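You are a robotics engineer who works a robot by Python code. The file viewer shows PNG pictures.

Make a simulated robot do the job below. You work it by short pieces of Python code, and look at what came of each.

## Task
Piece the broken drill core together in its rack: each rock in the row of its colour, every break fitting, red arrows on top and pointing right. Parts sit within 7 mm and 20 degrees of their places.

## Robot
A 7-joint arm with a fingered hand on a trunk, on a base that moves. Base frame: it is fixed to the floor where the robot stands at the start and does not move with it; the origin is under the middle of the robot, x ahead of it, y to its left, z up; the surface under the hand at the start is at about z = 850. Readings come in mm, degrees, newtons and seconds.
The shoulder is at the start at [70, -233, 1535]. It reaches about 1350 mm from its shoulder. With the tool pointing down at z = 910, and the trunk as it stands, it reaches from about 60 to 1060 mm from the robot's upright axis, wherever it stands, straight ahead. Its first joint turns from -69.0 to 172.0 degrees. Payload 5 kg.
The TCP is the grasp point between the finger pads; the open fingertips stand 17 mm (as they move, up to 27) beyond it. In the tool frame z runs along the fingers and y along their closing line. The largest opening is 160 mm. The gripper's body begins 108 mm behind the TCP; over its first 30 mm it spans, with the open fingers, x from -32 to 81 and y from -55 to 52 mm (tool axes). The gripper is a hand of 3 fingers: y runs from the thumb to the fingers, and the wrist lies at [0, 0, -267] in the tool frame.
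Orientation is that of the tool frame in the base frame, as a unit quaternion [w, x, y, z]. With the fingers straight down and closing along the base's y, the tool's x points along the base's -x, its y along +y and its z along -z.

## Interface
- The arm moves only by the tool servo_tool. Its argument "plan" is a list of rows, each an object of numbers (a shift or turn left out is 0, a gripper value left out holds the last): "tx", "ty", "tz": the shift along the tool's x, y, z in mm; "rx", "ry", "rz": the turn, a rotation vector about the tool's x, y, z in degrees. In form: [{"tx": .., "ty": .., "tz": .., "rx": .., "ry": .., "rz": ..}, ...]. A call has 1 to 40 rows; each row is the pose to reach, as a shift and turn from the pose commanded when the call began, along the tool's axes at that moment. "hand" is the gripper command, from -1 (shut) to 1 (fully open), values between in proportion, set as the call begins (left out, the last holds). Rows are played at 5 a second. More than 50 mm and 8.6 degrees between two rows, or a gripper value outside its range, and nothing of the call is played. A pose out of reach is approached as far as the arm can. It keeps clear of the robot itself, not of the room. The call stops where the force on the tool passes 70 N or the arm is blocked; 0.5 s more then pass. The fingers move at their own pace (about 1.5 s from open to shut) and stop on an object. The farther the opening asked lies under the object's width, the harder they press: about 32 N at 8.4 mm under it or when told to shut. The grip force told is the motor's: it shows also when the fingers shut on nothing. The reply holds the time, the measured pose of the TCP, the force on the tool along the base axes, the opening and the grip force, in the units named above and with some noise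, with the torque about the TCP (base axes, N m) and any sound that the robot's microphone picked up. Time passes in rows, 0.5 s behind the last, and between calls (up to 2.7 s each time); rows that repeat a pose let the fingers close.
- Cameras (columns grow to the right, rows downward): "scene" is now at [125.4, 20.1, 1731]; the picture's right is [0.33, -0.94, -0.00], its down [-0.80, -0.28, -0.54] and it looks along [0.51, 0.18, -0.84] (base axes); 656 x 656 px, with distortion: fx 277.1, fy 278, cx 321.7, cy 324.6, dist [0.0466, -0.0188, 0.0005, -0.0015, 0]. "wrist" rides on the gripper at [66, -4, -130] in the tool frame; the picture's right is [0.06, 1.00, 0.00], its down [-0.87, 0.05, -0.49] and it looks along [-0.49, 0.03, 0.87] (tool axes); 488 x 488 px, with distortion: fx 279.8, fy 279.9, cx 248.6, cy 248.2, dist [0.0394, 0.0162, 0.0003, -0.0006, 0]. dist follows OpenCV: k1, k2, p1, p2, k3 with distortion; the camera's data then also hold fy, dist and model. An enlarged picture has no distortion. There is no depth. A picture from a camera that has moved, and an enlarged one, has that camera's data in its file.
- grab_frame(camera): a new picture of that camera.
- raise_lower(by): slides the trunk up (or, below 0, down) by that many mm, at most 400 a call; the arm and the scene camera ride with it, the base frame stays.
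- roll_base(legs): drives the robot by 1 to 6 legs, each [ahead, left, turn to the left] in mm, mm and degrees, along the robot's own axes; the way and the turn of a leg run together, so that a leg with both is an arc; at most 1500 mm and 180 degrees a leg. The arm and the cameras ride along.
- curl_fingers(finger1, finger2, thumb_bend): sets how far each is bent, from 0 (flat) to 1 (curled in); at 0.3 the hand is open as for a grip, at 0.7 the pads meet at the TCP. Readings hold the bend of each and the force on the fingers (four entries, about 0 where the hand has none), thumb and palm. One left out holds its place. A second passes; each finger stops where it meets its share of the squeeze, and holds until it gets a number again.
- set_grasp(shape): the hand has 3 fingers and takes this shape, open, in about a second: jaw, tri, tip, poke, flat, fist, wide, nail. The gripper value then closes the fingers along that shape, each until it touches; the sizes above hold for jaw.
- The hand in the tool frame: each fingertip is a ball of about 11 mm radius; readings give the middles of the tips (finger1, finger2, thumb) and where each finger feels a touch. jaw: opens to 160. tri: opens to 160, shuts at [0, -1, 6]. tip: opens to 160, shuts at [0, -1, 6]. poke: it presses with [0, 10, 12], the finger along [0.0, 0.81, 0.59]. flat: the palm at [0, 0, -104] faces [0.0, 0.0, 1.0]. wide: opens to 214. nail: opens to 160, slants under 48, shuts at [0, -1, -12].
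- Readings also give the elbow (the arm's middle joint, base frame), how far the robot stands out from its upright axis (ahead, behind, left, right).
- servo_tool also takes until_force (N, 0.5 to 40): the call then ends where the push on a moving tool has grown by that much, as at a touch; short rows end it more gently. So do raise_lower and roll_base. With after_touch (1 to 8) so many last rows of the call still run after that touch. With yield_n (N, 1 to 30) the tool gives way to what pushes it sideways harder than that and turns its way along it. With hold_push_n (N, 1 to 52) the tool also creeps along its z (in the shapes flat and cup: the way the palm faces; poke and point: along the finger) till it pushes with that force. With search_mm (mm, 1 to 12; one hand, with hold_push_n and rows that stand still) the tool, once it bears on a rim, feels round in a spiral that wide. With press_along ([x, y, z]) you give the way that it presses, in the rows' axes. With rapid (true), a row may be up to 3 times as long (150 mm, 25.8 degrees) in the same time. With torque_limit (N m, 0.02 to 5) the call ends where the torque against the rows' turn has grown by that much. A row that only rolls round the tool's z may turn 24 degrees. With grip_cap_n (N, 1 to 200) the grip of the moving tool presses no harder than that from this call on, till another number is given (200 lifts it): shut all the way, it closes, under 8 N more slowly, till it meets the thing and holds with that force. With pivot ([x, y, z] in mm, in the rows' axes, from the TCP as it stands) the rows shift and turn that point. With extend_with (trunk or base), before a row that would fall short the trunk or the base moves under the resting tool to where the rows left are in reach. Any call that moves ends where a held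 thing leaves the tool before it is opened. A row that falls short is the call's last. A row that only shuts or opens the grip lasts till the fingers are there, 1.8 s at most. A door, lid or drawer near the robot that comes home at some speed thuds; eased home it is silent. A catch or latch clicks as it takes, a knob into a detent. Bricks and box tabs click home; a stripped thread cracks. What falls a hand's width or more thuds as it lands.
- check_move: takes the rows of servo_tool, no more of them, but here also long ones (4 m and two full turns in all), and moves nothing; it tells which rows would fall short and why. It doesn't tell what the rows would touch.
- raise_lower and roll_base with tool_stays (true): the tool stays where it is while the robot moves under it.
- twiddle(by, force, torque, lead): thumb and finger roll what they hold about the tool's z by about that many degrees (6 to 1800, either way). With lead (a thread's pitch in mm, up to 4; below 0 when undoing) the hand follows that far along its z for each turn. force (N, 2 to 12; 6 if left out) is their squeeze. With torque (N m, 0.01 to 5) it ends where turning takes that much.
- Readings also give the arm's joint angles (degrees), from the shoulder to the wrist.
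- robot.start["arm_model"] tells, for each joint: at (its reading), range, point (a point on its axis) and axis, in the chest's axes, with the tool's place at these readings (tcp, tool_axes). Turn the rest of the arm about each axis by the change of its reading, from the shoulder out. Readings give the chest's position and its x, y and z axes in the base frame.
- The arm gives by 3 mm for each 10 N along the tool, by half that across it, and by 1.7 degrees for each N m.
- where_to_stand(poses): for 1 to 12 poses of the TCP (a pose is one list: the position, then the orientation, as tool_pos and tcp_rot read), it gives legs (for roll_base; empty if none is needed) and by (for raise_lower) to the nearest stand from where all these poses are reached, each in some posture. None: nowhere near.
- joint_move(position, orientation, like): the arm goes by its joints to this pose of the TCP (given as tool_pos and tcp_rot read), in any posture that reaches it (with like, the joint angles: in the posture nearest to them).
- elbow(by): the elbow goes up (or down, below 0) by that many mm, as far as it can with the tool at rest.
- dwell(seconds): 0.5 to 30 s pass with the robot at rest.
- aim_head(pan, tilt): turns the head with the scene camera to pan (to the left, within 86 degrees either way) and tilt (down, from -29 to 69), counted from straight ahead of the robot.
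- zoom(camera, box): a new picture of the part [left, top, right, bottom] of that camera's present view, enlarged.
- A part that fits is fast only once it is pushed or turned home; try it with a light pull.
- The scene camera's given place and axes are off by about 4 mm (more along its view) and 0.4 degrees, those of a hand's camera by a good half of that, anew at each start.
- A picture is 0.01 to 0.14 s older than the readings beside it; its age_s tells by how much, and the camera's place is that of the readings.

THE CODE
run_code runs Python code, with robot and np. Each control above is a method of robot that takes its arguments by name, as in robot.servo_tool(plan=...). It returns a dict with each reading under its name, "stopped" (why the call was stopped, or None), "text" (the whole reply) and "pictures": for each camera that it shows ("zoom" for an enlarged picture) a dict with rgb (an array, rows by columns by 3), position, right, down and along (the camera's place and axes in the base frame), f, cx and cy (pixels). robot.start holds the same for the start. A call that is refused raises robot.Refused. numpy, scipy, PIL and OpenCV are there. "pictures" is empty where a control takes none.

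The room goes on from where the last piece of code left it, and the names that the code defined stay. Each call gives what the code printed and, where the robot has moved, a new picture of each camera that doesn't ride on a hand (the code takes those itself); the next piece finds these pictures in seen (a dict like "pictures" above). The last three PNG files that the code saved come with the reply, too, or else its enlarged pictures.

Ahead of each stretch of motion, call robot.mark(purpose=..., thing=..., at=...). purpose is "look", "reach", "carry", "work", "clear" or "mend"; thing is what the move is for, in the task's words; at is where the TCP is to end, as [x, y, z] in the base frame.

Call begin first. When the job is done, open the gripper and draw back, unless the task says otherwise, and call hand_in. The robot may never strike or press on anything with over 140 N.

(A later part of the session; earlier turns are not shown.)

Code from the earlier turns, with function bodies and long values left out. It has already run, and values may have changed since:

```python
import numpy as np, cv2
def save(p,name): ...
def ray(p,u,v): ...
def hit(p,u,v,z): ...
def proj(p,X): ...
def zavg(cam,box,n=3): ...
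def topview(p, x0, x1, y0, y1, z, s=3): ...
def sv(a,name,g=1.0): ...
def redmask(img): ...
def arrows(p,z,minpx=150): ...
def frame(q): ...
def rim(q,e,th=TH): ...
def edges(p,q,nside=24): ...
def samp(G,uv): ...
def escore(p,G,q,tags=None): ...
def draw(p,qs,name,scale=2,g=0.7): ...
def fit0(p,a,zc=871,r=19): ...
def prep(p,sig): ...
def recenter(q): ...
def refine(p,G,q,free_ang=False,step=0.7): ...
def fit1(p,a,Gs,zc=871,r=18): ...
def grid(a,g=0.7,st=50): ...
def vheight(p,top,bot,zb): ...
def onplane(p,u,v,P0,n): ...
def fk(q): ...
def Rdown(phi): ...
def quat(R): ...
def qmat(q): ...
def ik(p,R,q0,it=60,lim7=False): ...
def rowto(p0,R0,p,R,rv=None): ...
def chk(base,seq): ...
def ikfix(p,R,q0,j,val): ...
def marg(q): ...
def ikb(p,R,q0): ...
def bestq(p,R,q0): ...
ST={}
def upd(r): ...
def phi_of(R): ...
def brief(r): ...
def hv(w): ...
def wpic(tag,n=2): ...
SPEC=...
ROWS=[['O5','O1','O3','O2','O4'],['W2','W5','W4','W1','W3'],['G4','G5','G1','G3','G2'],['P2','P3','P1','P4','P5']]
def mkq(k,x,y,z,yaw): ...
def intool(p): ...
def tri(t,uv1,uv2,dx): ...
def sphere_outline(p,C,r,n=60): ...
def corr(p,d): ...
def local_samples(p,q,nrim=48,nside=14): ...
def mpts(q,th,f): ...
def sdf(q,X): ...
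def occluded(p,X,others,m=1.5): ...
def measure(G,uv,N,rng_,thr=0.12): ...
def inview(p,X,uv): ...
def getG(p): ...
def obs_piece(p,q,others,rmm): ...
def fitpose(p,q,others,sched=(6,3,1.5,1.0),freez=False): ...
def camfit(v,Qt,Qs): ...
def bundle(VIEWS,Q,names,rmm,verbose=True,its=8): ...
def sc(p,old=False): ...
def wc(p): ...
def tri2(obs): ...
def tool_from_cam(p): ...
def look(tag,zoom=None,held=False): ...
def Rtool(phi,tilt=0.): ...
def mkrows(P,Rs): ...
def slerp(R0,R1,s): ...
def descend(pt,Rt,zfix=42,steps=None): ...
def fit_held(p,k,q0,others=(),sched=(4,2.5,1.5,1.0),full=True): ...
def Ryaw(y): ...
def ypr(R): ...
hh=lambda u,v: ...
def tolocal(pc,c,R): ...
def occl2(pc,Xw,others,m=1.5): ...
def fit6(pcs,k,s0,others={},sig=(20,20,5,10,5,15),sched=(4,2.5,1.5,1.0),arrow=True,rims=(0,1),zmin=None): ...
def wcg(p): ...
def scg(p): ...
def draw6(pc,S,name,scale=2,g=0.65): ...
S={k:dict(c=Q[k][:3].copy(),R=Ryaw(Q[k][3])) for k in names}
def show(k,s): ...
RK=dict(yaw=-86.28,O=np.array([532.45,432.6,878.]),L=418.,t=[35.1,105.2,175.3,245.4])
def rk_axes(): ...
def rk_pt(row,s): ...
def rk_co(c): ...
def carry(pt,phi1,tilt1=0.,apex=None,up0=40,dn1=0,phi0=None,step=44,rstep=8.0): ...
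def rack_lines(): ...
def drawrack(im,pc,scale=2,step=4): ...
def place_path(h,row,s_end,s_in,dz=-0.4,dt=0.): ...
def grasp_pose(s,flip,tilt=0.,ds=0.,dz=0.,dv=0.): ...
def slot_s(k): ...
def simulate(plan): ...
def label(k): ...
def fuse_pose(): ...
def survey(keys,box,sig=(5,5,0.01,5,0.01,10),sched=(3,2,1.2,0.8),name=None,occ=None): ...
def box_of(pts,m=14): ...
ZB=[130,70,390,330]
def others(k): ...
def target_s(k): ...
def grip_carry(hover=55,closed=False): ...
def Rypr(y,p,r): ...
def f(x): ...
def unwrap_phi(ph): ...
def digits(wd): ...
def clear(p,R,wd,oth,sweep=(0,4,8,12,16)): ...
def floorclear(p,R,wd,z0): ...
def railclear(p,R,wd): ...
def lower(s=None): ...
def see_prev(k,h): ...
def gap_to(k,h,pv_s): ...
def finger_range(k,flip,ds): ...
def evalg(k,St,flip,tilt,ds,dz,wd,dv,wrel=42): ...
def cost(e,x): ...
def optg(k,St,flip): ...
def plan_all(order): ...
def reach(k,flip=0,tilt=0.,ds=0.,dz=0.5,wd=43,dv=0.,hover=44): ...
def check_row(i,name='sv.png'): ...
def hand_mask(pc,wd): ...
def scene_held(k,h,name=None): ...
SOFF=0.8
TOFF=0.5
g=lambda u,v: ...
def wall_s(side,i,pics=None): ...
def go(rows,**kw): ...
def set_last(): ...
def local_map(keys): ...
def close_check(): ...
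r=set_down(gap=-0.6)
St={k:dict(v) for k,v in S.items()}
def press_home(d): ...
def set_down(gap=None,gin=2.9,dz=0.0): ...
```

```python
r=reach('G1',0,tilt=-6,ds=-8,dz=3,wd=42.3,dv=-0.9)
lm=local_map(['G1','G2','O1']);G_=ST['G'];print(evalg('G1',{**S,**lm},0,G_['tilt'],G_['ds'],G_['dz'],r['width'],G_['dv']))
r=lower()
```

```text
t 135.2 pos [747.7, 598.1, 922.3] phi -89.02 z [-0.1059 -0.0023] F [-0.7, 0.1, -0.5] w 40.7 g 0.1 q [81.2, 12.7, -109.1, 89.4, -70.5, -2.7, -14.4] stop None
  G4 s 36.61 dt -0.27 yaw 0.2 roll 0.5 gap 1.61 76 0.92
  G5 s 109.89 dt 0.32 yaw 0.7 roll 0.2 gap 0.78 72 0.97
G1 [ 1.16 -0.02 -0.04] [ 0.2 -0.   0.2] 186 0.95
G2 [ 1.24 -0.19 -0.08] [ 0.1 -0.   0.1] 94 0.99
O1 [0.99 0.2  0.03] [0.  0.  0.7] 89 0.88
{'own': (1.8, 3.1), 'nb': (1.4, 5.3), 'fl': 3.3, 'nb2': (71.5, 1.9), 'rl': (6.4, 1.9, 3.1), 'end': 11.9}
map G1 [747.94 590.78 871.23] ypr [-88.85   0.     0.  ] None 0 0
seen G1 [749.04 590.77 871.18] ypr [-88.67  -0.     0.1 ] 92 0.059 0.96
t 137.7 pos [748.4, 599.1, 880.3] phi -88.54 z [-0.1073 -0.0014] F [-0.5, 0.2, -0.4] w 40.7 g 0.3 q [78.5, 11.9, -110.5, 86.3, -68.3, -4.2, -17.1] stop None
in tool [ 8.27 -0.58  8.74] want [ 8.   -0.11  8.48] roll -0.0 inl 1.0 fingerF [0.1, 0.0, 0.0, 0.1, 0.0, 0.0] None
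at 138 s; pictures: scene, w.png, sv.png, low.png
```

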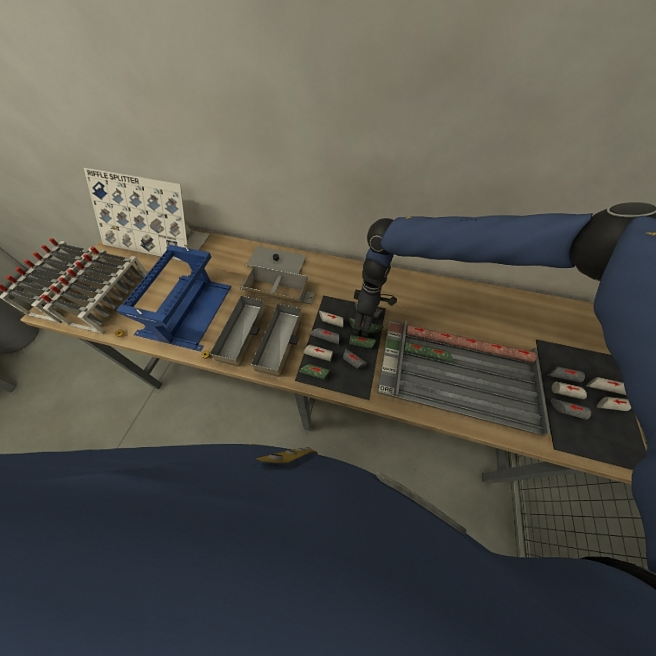

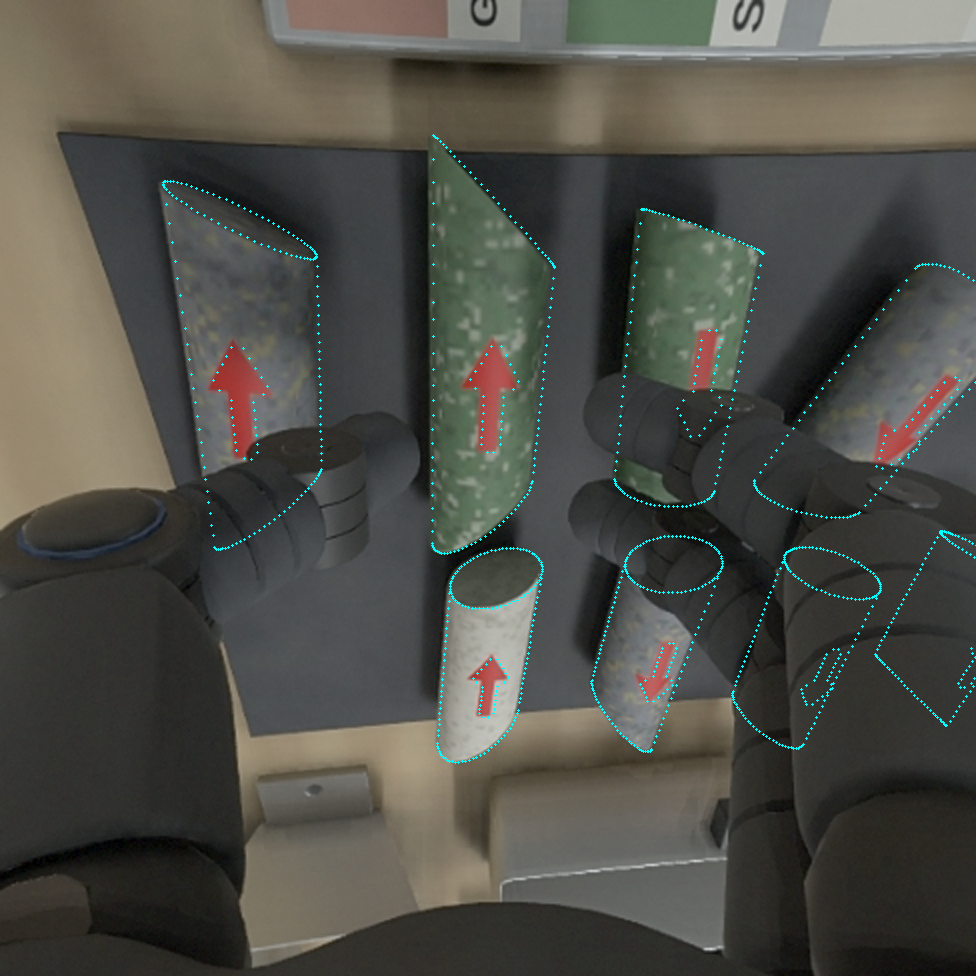

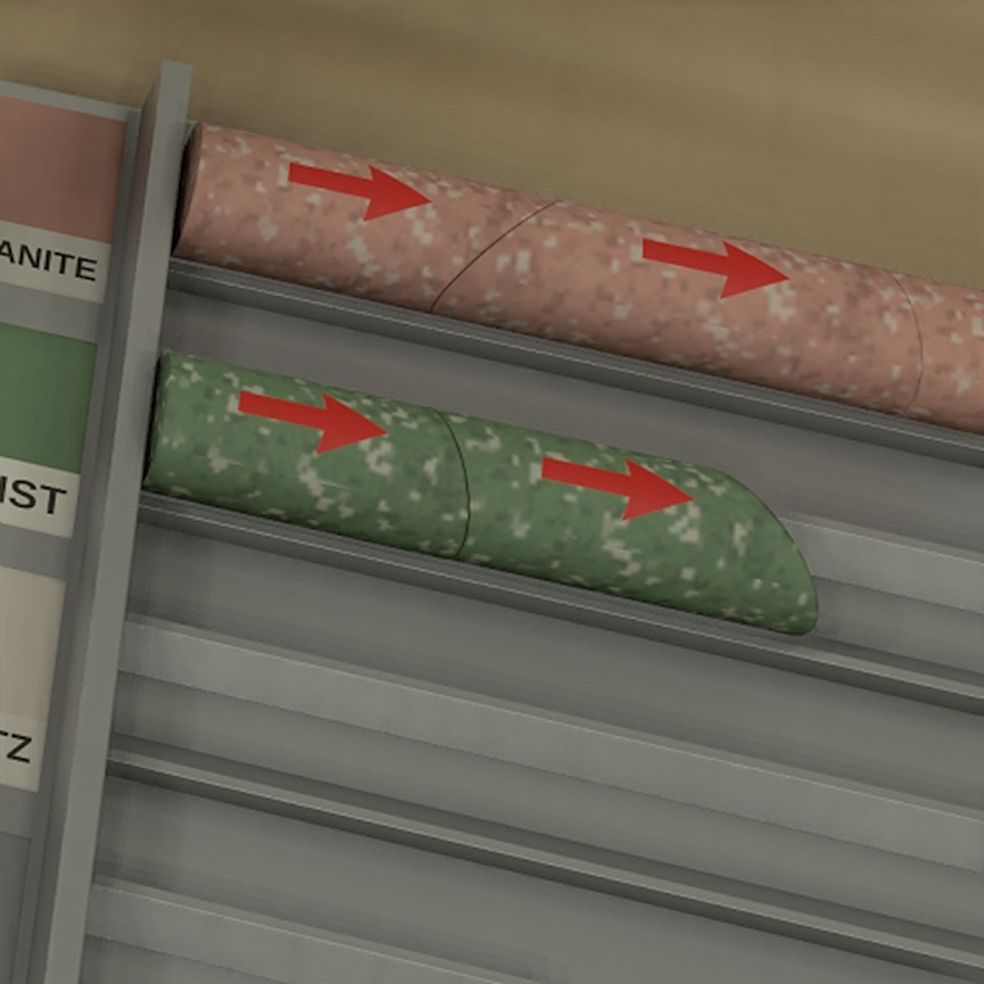

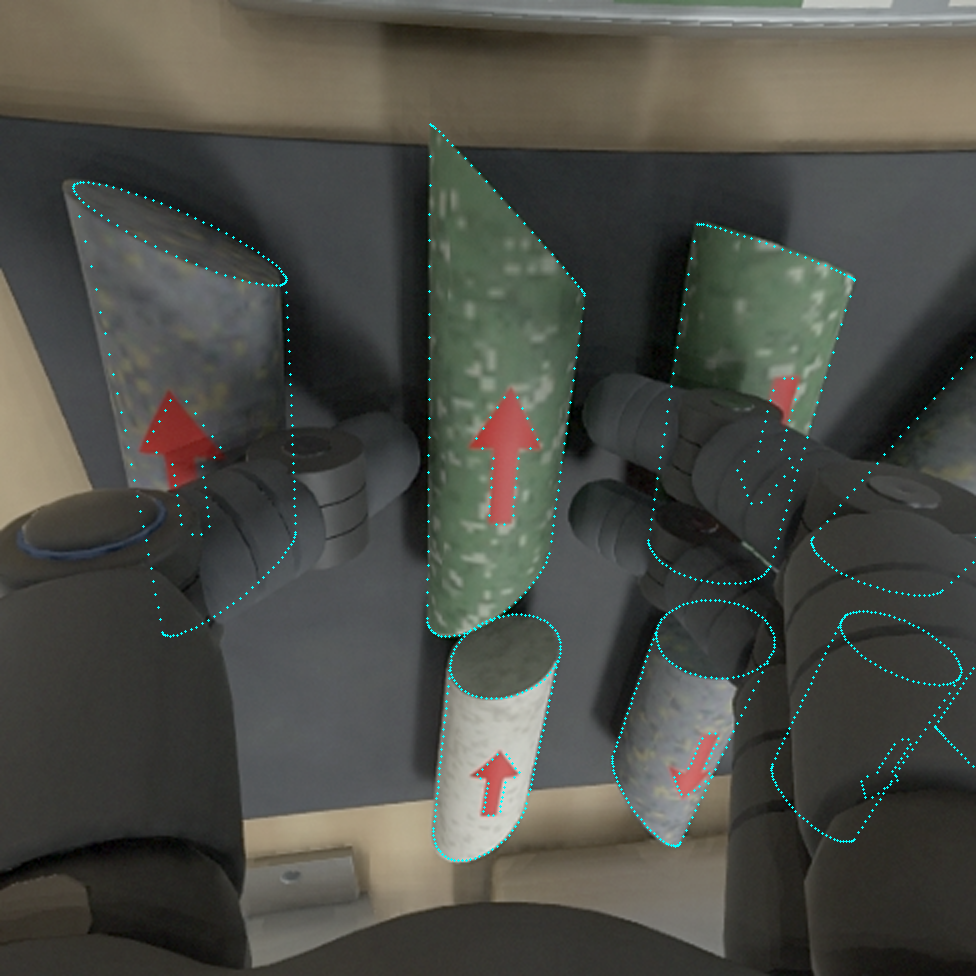

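```python
close_check();r=grip_carry(closed=True);assert ST['h']['inl']>0.7;r=set_down()
```

```text
t 138.6 pos [748.7, 599.1, 880.0] phi -88.54 z [-0.1073 -0.0014] F [0.1, 0.0, 1.2] w 31.7 g 20.1 q [78.5, 11.9, -110.5, 86.2, -68.3, -4.1, -17.1] stop None
[[14.9, 17.8, 6.7], [-14.9, 18.3, 7.6], [0.1, -18.5, 4.8]] [6.7, 6.6, 0.0, 0.0, 13.2, 0.1] [[15.9, 26.0, 6.0], [-15.1, 25.7, 6.4], [0.1, -27.1, 4.2]]
gripped [748.92 590.32 872.36] ypr [-88.65   0.04   0.51] 89 0.049 0.97
in tool [ 8.23 -0.09  8.29]
t 141.9 pos [718.6, 252.2, 940.6] phi -86.52 z [-0.1017 -0.0031] F [-0.9, 0.3, -2.4] w 31.2 g 19.9 q [85.6, 45.3, -114.0, 104.7, -67.8, -5.1, -35.4] stop None
touch [[15.1, 17.9, 7.6], [-15.4, 18.2, 7.2], [0.4, -17.5, 4.8]]
held G1 [719.84 243.98 930.92] ypr [-86.8    1.22   1.16] 88 0.061 0.86
in tool [ 8.15 -0.33  8.63] rack [200.38 174.76  52.92]
held: wrist [200.38 174.76  53.66] scene [200.61 172.95  52.61] 28 0.79 ('prev', array([109.94, 175.65,   0.  ]), 72, 0.93)
t 144.4 pos [720.2, 256.0, 888.0] phi -85.79 z [-0.119  -0.0283] F [1.0, -1.4, 0.0] w 31.3 g 19.7 q [82.6, 42.1, -115.9, 100.3, -65.6, -6.2, -37.0] stop None
set G1 [721.7  248.32 879.6 ] ypr [-86.15   0.29  -0.18] 88 0.068 0.91
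rack wrist [196.17 176.89   1.6 ] scene [197.3  175.48   0.13] 27 aim s 197.15 ('prev', array([109.36, 175.36,  -0.  ]), 'gap', 0.07) in tool [ 8.26 -0.2   8.63] tilt -6.8 [8.9, 8.5, 0.1, 0.0, 17.6, 0.1]
at 144 s; pictures: scene, w.png, sv.png, set.png
```

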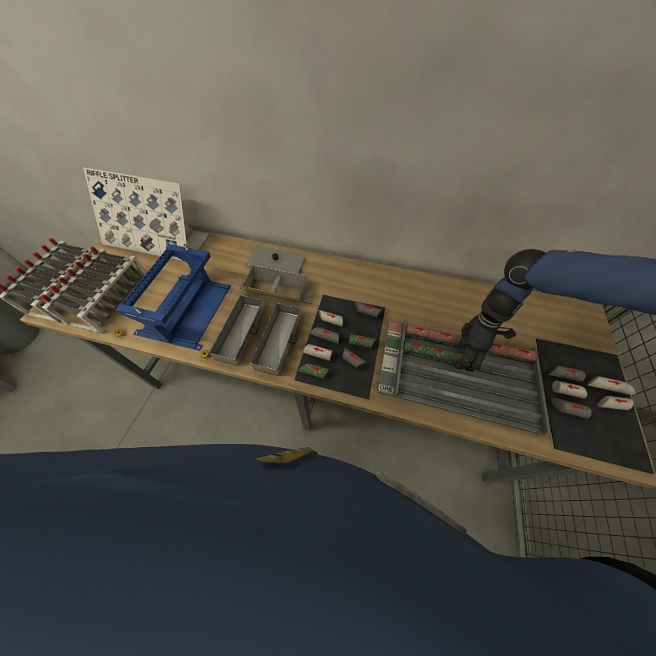

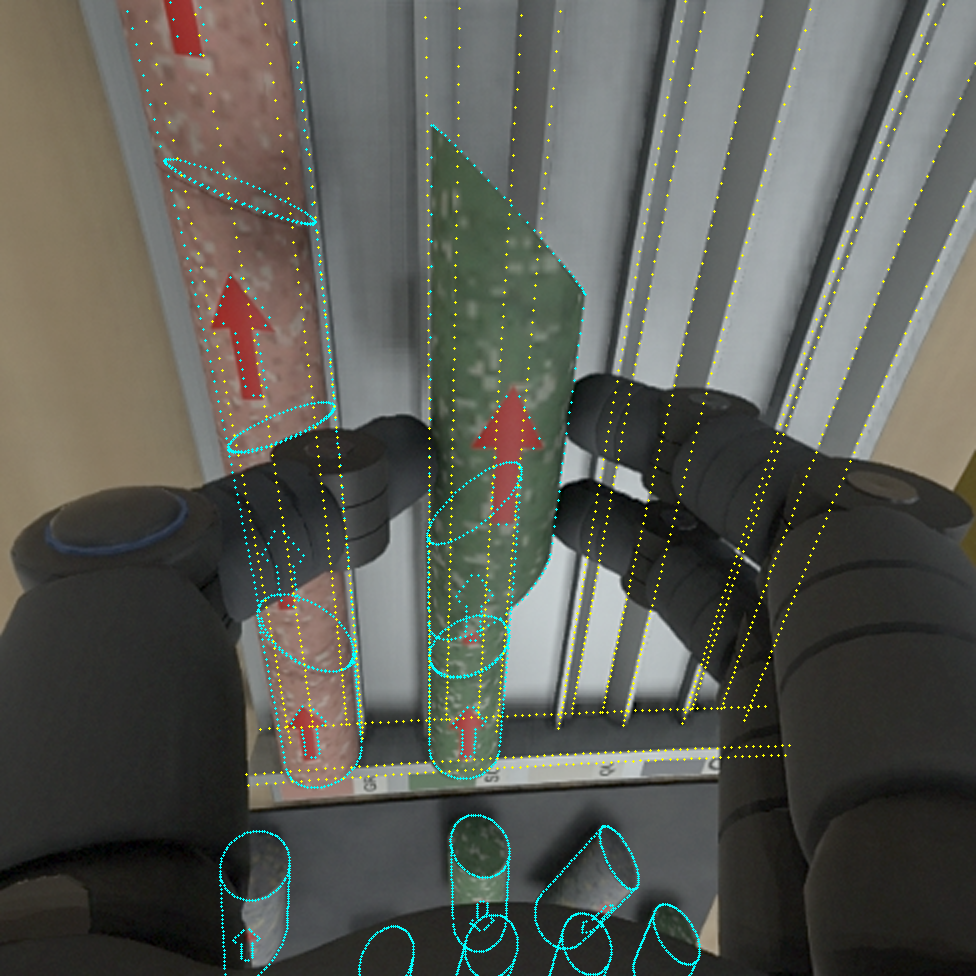

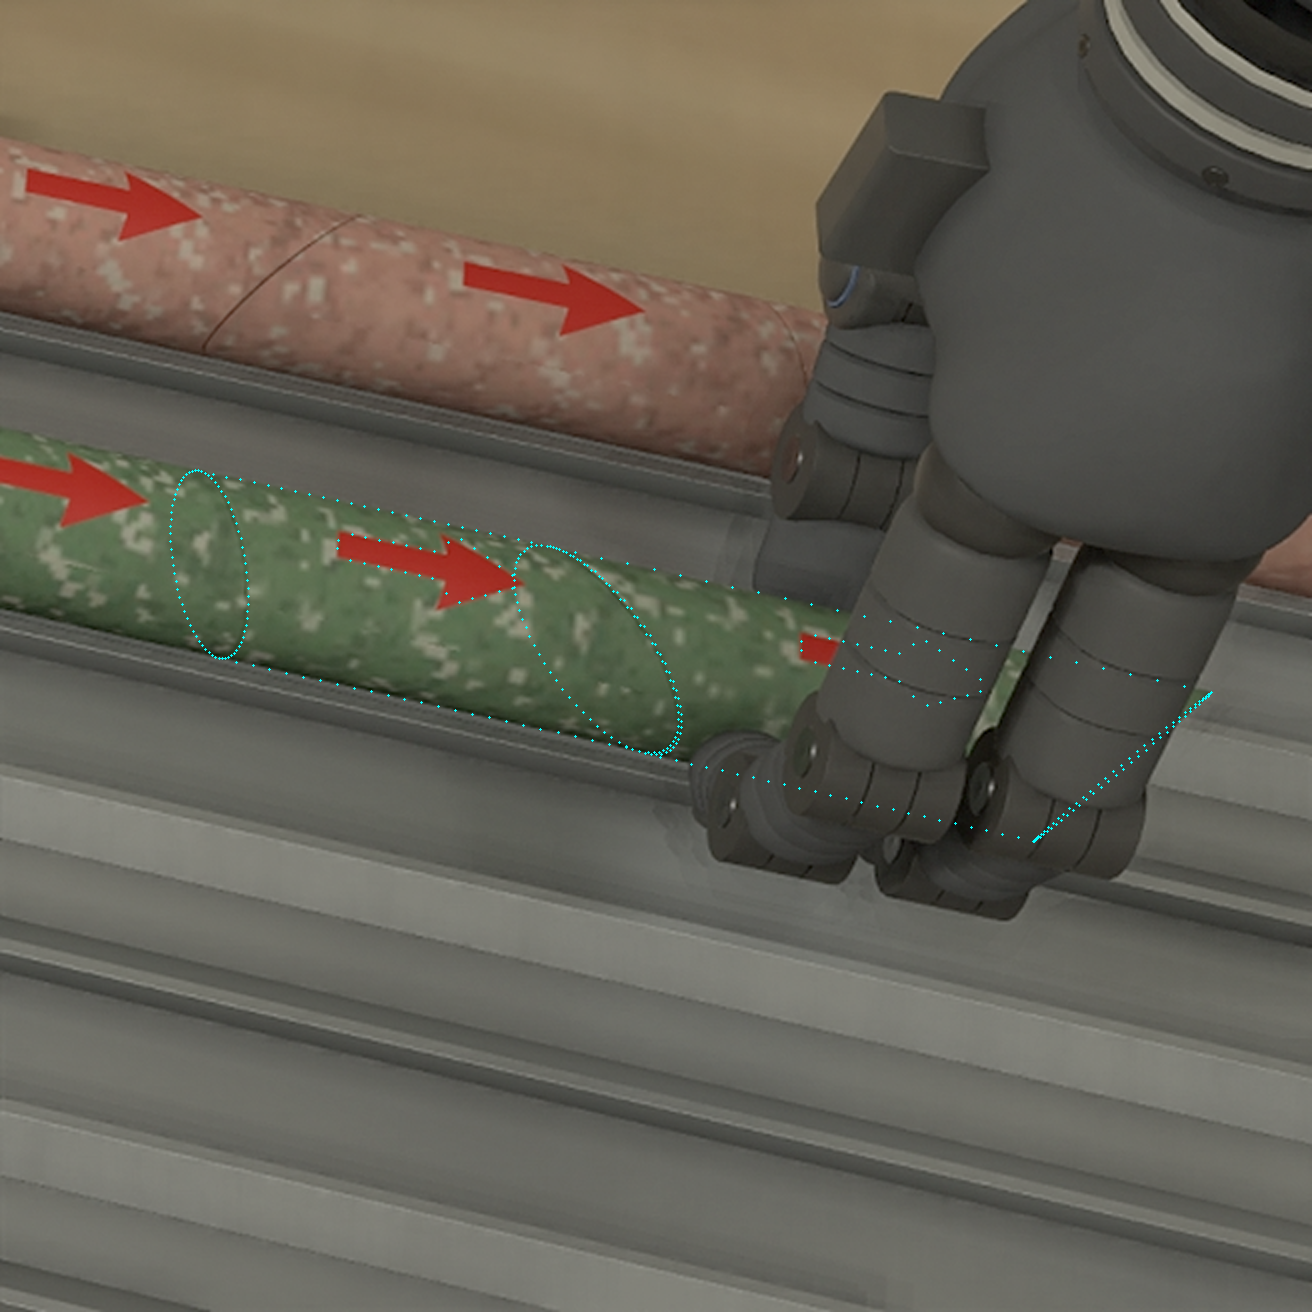

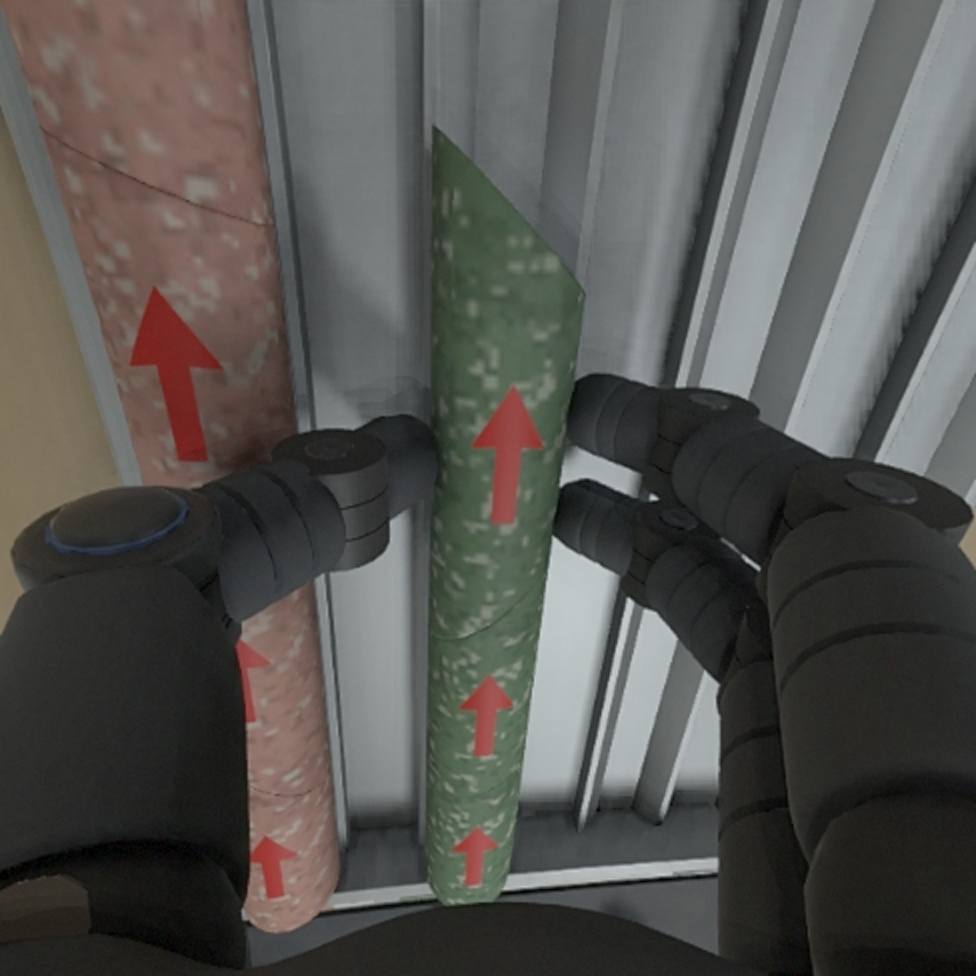

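```python
r=reach('G3',0,ds=-2,wd=43,dv=0.2);r=lower();r=grip_carry()
```

```text
t 149.1 pos [521.3, 702.3, 919.5] phi -88.87 z [-0.0014 -0.0043] F [0.1, 0.9, -1.2] w 41.8 g 0.1 q [81.4, -0.1, -115.9, 110.8, -68.8, -17.1, 18.4] stop None
  G4 s 36.52 dt -0.33 yaw 0.2 roll 0.3 gap 1.52 77 0.95
  G5 s 109.13 dt 0.10 yaw 0.2 roll 0.4 gap 0.19 53 0.94
  G1 s 196.98 dt 0.48 yaw 0.3 roll 0.4 gap 0.34 51 0.96
map G3 [525.92 700.6  871.23] ypr [-88.73   0.     0.  ] None 0 0
seen G3 [527.22 699.35 870.98] ypr [-88.66  -0.     0.09] 74 0.05 0.95
t 151.3 pos [525.0, 702.7, 879.4] phi -88.38 z [-0.0028 -0.0029] F [0.6, 0.4, -0.7] w 41.8 g 0.1 q [78.8, -0.4, -118.3, 107.1, -66.1, -18.8, 14.5] stop None
in tool [ 2.59 -0.41  7.03] want [ 2.  -0.9  6. ] roll 0.1 inl 0.93 fingerF [0.1, 0.1, 0.0, 0.0, 0.1, 0.0] None
t 156.4 pos [726.6, 156.9, 936.3] phi -86.11 z [-0.0015  0.0014] F [-0.2, 0.2, -2.2] w 31.3 g 20.0 q [91.0, 53.0, -122.4, 105.8, -59.3, -7.9, -43.4] stop None
touch [[14.7, 17.6, 5.9], [-15.9, 16.9, 6.5], [0.5, -17.9, 3.6]]
held G3 [727.48 156.08 930.27] ypr [-86.33   0.65   0.56] 83 0.051 0.94
in tool [ 2.39 -0.25  7.11] rack [288.59 176.68  52.27]
at 156 s; pictures: scene, sv.png, low.png, w.png
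```

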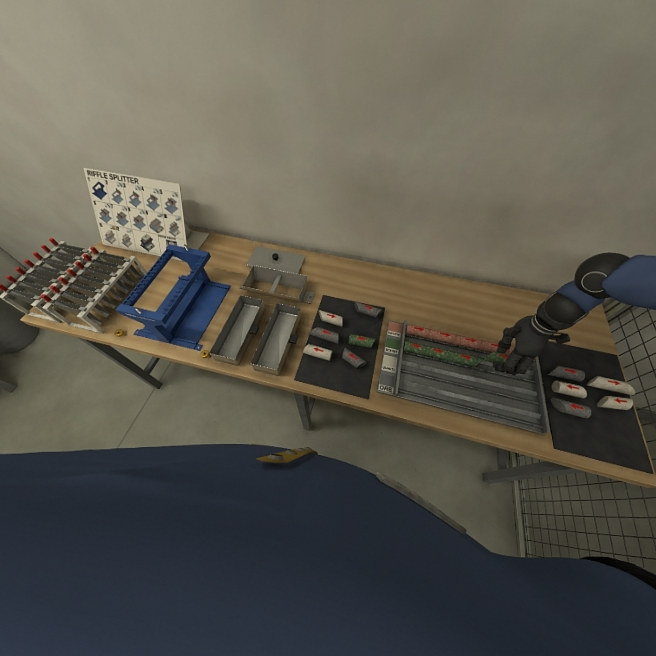

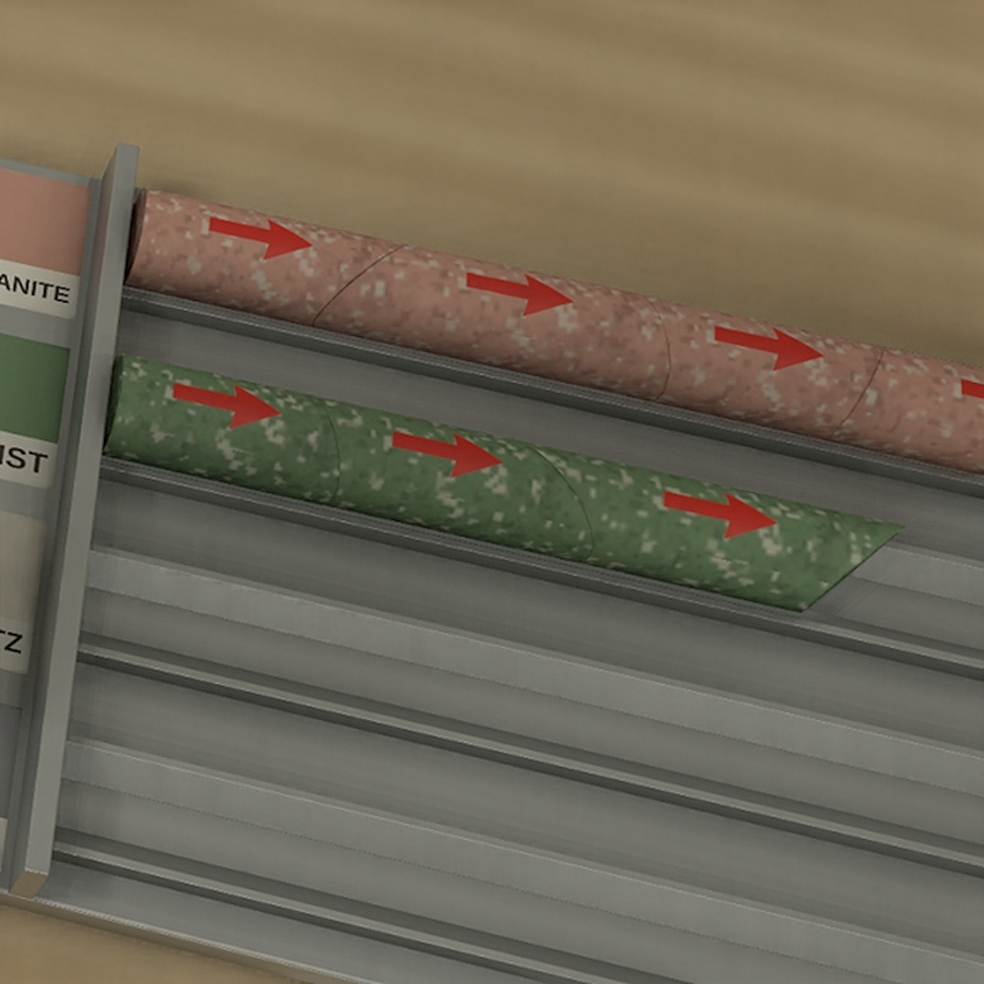

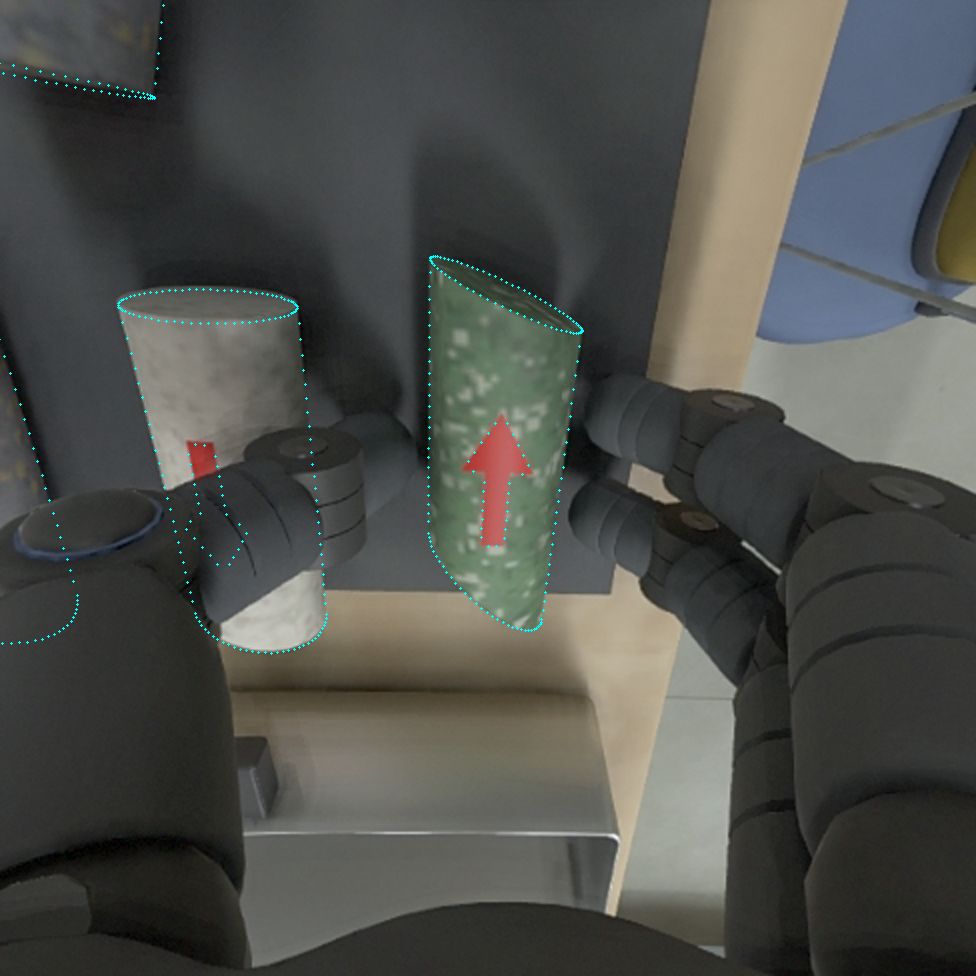

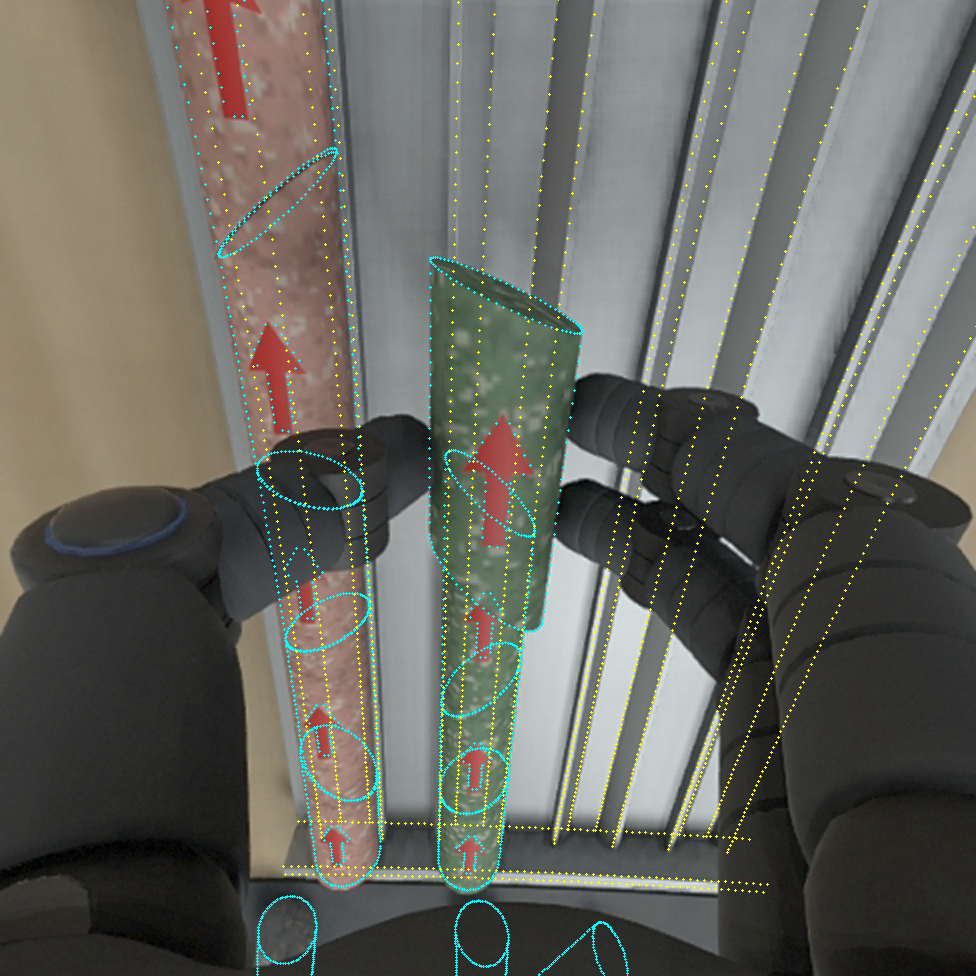

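```python
r=set_down()
```

```text
held: wrist [288.59 176.68  52.05] scene [288.89 176.11  51.11] 30 0.87 ('prev', array([197.02, 175.67,  -0.  ]), 51, 0.94)
t 158.8 pos [726.0, 161.5, 886.2] phi -86.11 z [-0.0082 -0.0088] F [-1.4, -2.5, 2.1] w 31.5 g 19.9 q [86.6, 50.6, -123.0, 102.1, -56.1, -9.5, -44.6] stop None
set G3 [727.9  159.59 879.22] ypr [-86.14   0.29   0.45] 73 0.117 0.85
rack wrist [285.12 177.33   1.22] scene [286.24 176.05   0.13] 32 aim s 286.07 ('prev', array([196.86, 175.93,   0.  ]), 'gap', -0.46) in tool [ 2.44 -0.13  6.91] tilt -0.5 [9.6, 9.9, 0.0, 0.0, 18.2, 0.0]
at 159 s; pictures: scene, sv.png, set.png
```

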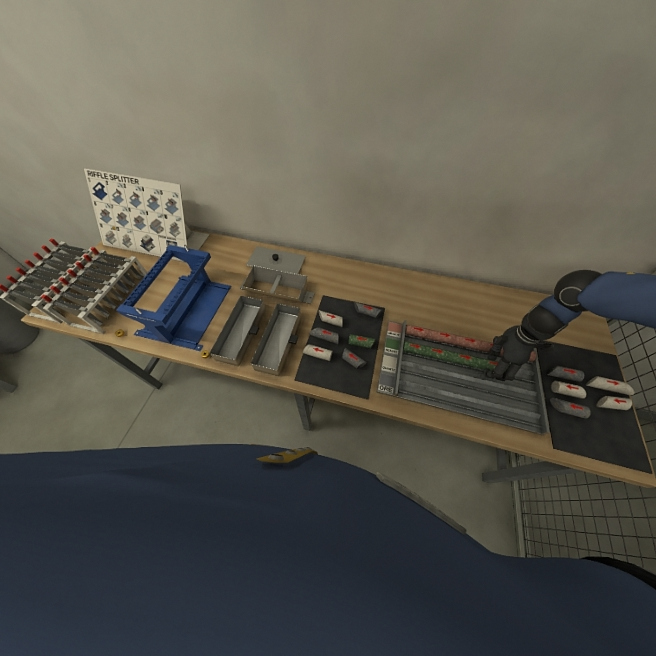

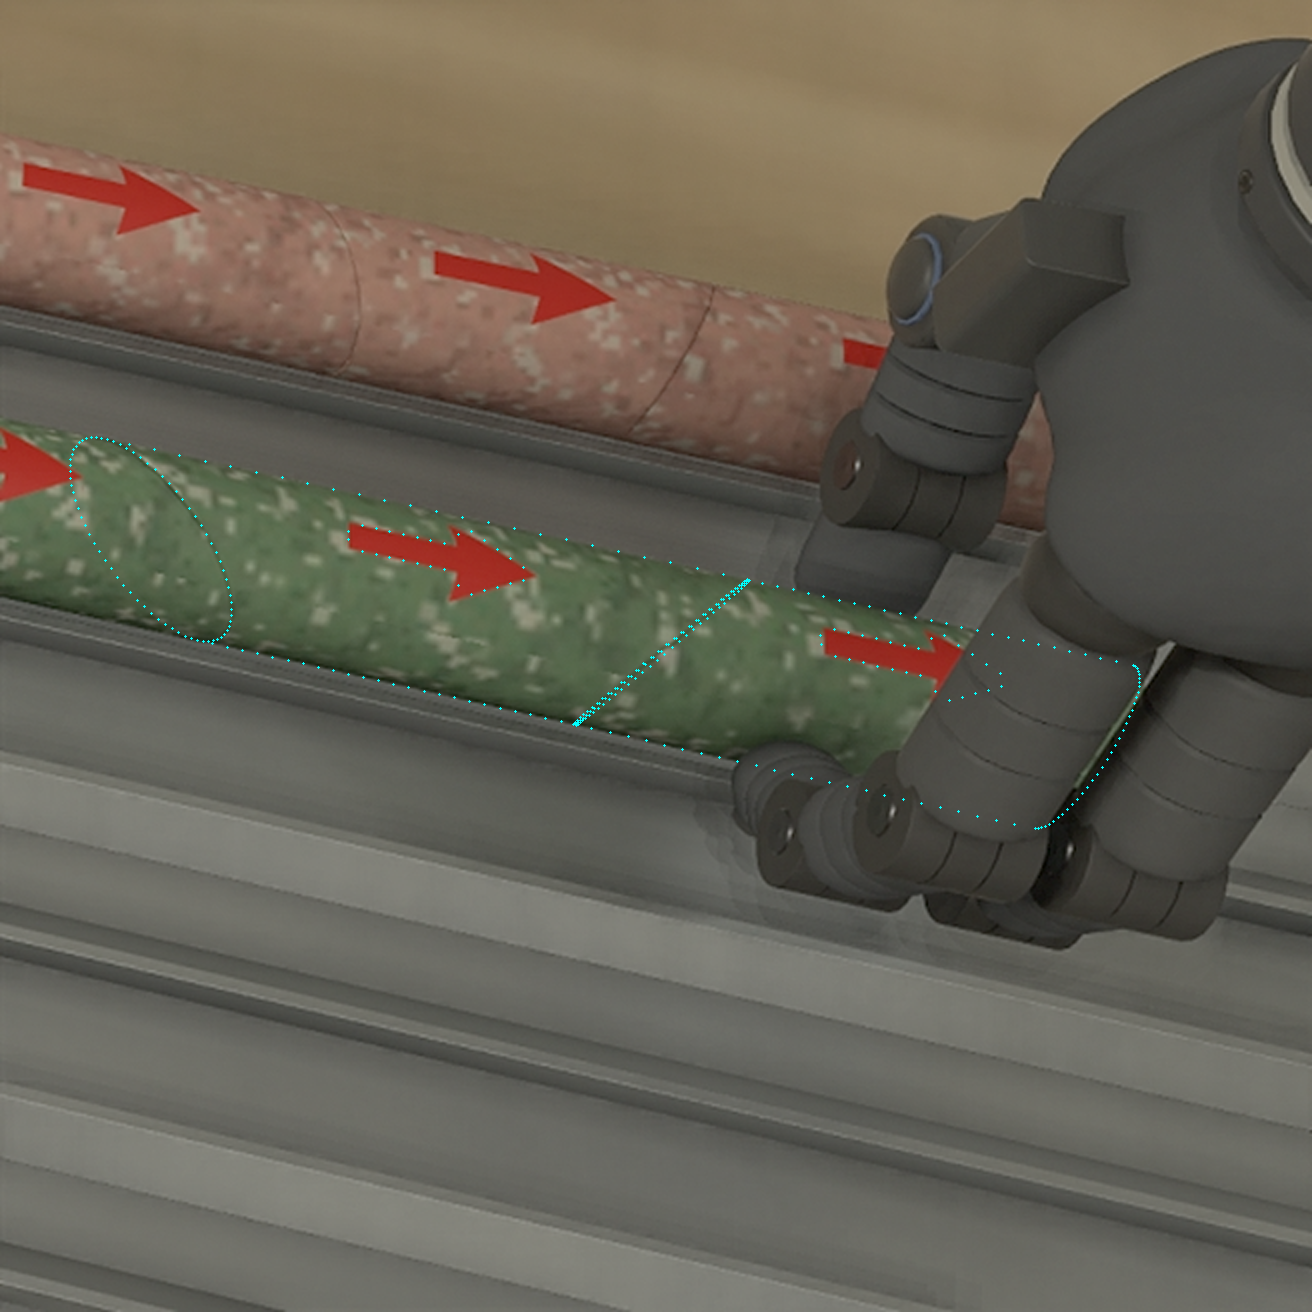

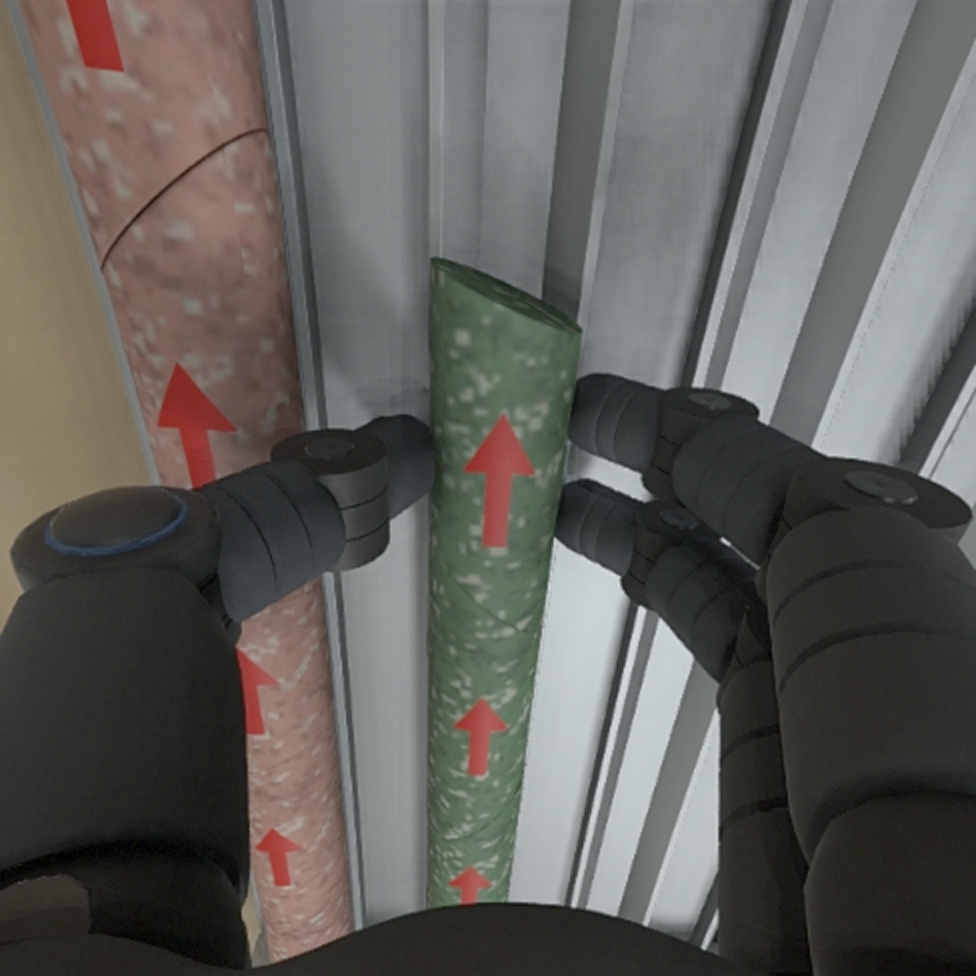

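```python
print(evalg('G2',S,1,-3,-4,1.3,43,0))
r=reach('G2',1,tilt=-3,ds=-4,dz=1.3,wd=43.5);r=lower();r=grip_carry()
```

```text
{'own': (3.6, 3.4), 'nb': (4.7, 62.5), 'fl': 3.5, 'nb2': (1.5, 38.1), 'rl': (3.9, 1.8, 3.0), 'end': 16.9}
t 163.8 pos [680.1, 580.2, 921.5] phi -83.84 z [-0.0536 -0.0029] F [-0.3, 0.2, -0.3] w 42.8 g 0.1 q [83.1, 15.1, -113.7, 102.0, -66.7, -8.9, -10.5] stop None
  G4 s 36.55 dt -0.26 yaw 0.3 roll 0.4 gap 1.55 79 0.92
  G5 s 109.27 dt 0.16 yaw 0.2 roll 0.4 gap 0.25 50 0.98
  G1 s 196.59 dt 0.71 yaw 0.1 roll 0.2 gap 0.12 52 0.94
  G3 s 287.30 dt 0.92 yaw 0.1 roll 0.4 gap 0.63 73 0.97
map G2 [682.89 585.4  871.23] ypr [95.94  0.    0.  ] None 0 0
seen G2 [683.65 584.59 871.36] ypr [96.05 -0.   -0.32] 72 0.06 0.92
t 166.3 pos [683.5, 580.8, 876.1] phi -83.75 z [-0.052  -0.0071] F [-0.4, 0.2, -0.1] w 42.8 g 0.1 q [80.5, 14.0, -115.7, 98.3, -64.4, -10.3, -12.9] stop None
in tool [-4.14 -0.56  6.16] want [-4.   -0.77  6.8 ] roll -0.2 inl 0.92 fingerF [0.0, 0.1, 0.0, 0.1, 0.0, 0.1] None
t 173.4 pos [733.8, 76.8, 942.0] phi 93.97 z [0.0565 0.002 ] F [0.0, 0.8, -2.1] w 31.8 g 19.3 q [78.1, 62.9, -102.8, 103.3, -65.8, -12.7, 124.3] stop None
touch [[15.2, 16.4, 6.0], [-15.1, 16.8, 6.3], [0.0, -18.1, 5.4]]
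held G2 [732.97  72.88 935.38] ypr [-86.02   0.29  -0.18] 94 0.097 0.82
in tool [-4.52 -0.13  6.48] rack [371.97 176.75  57.38]
at 173 s; pictures: scene, sv.png, low.png, w.png
```

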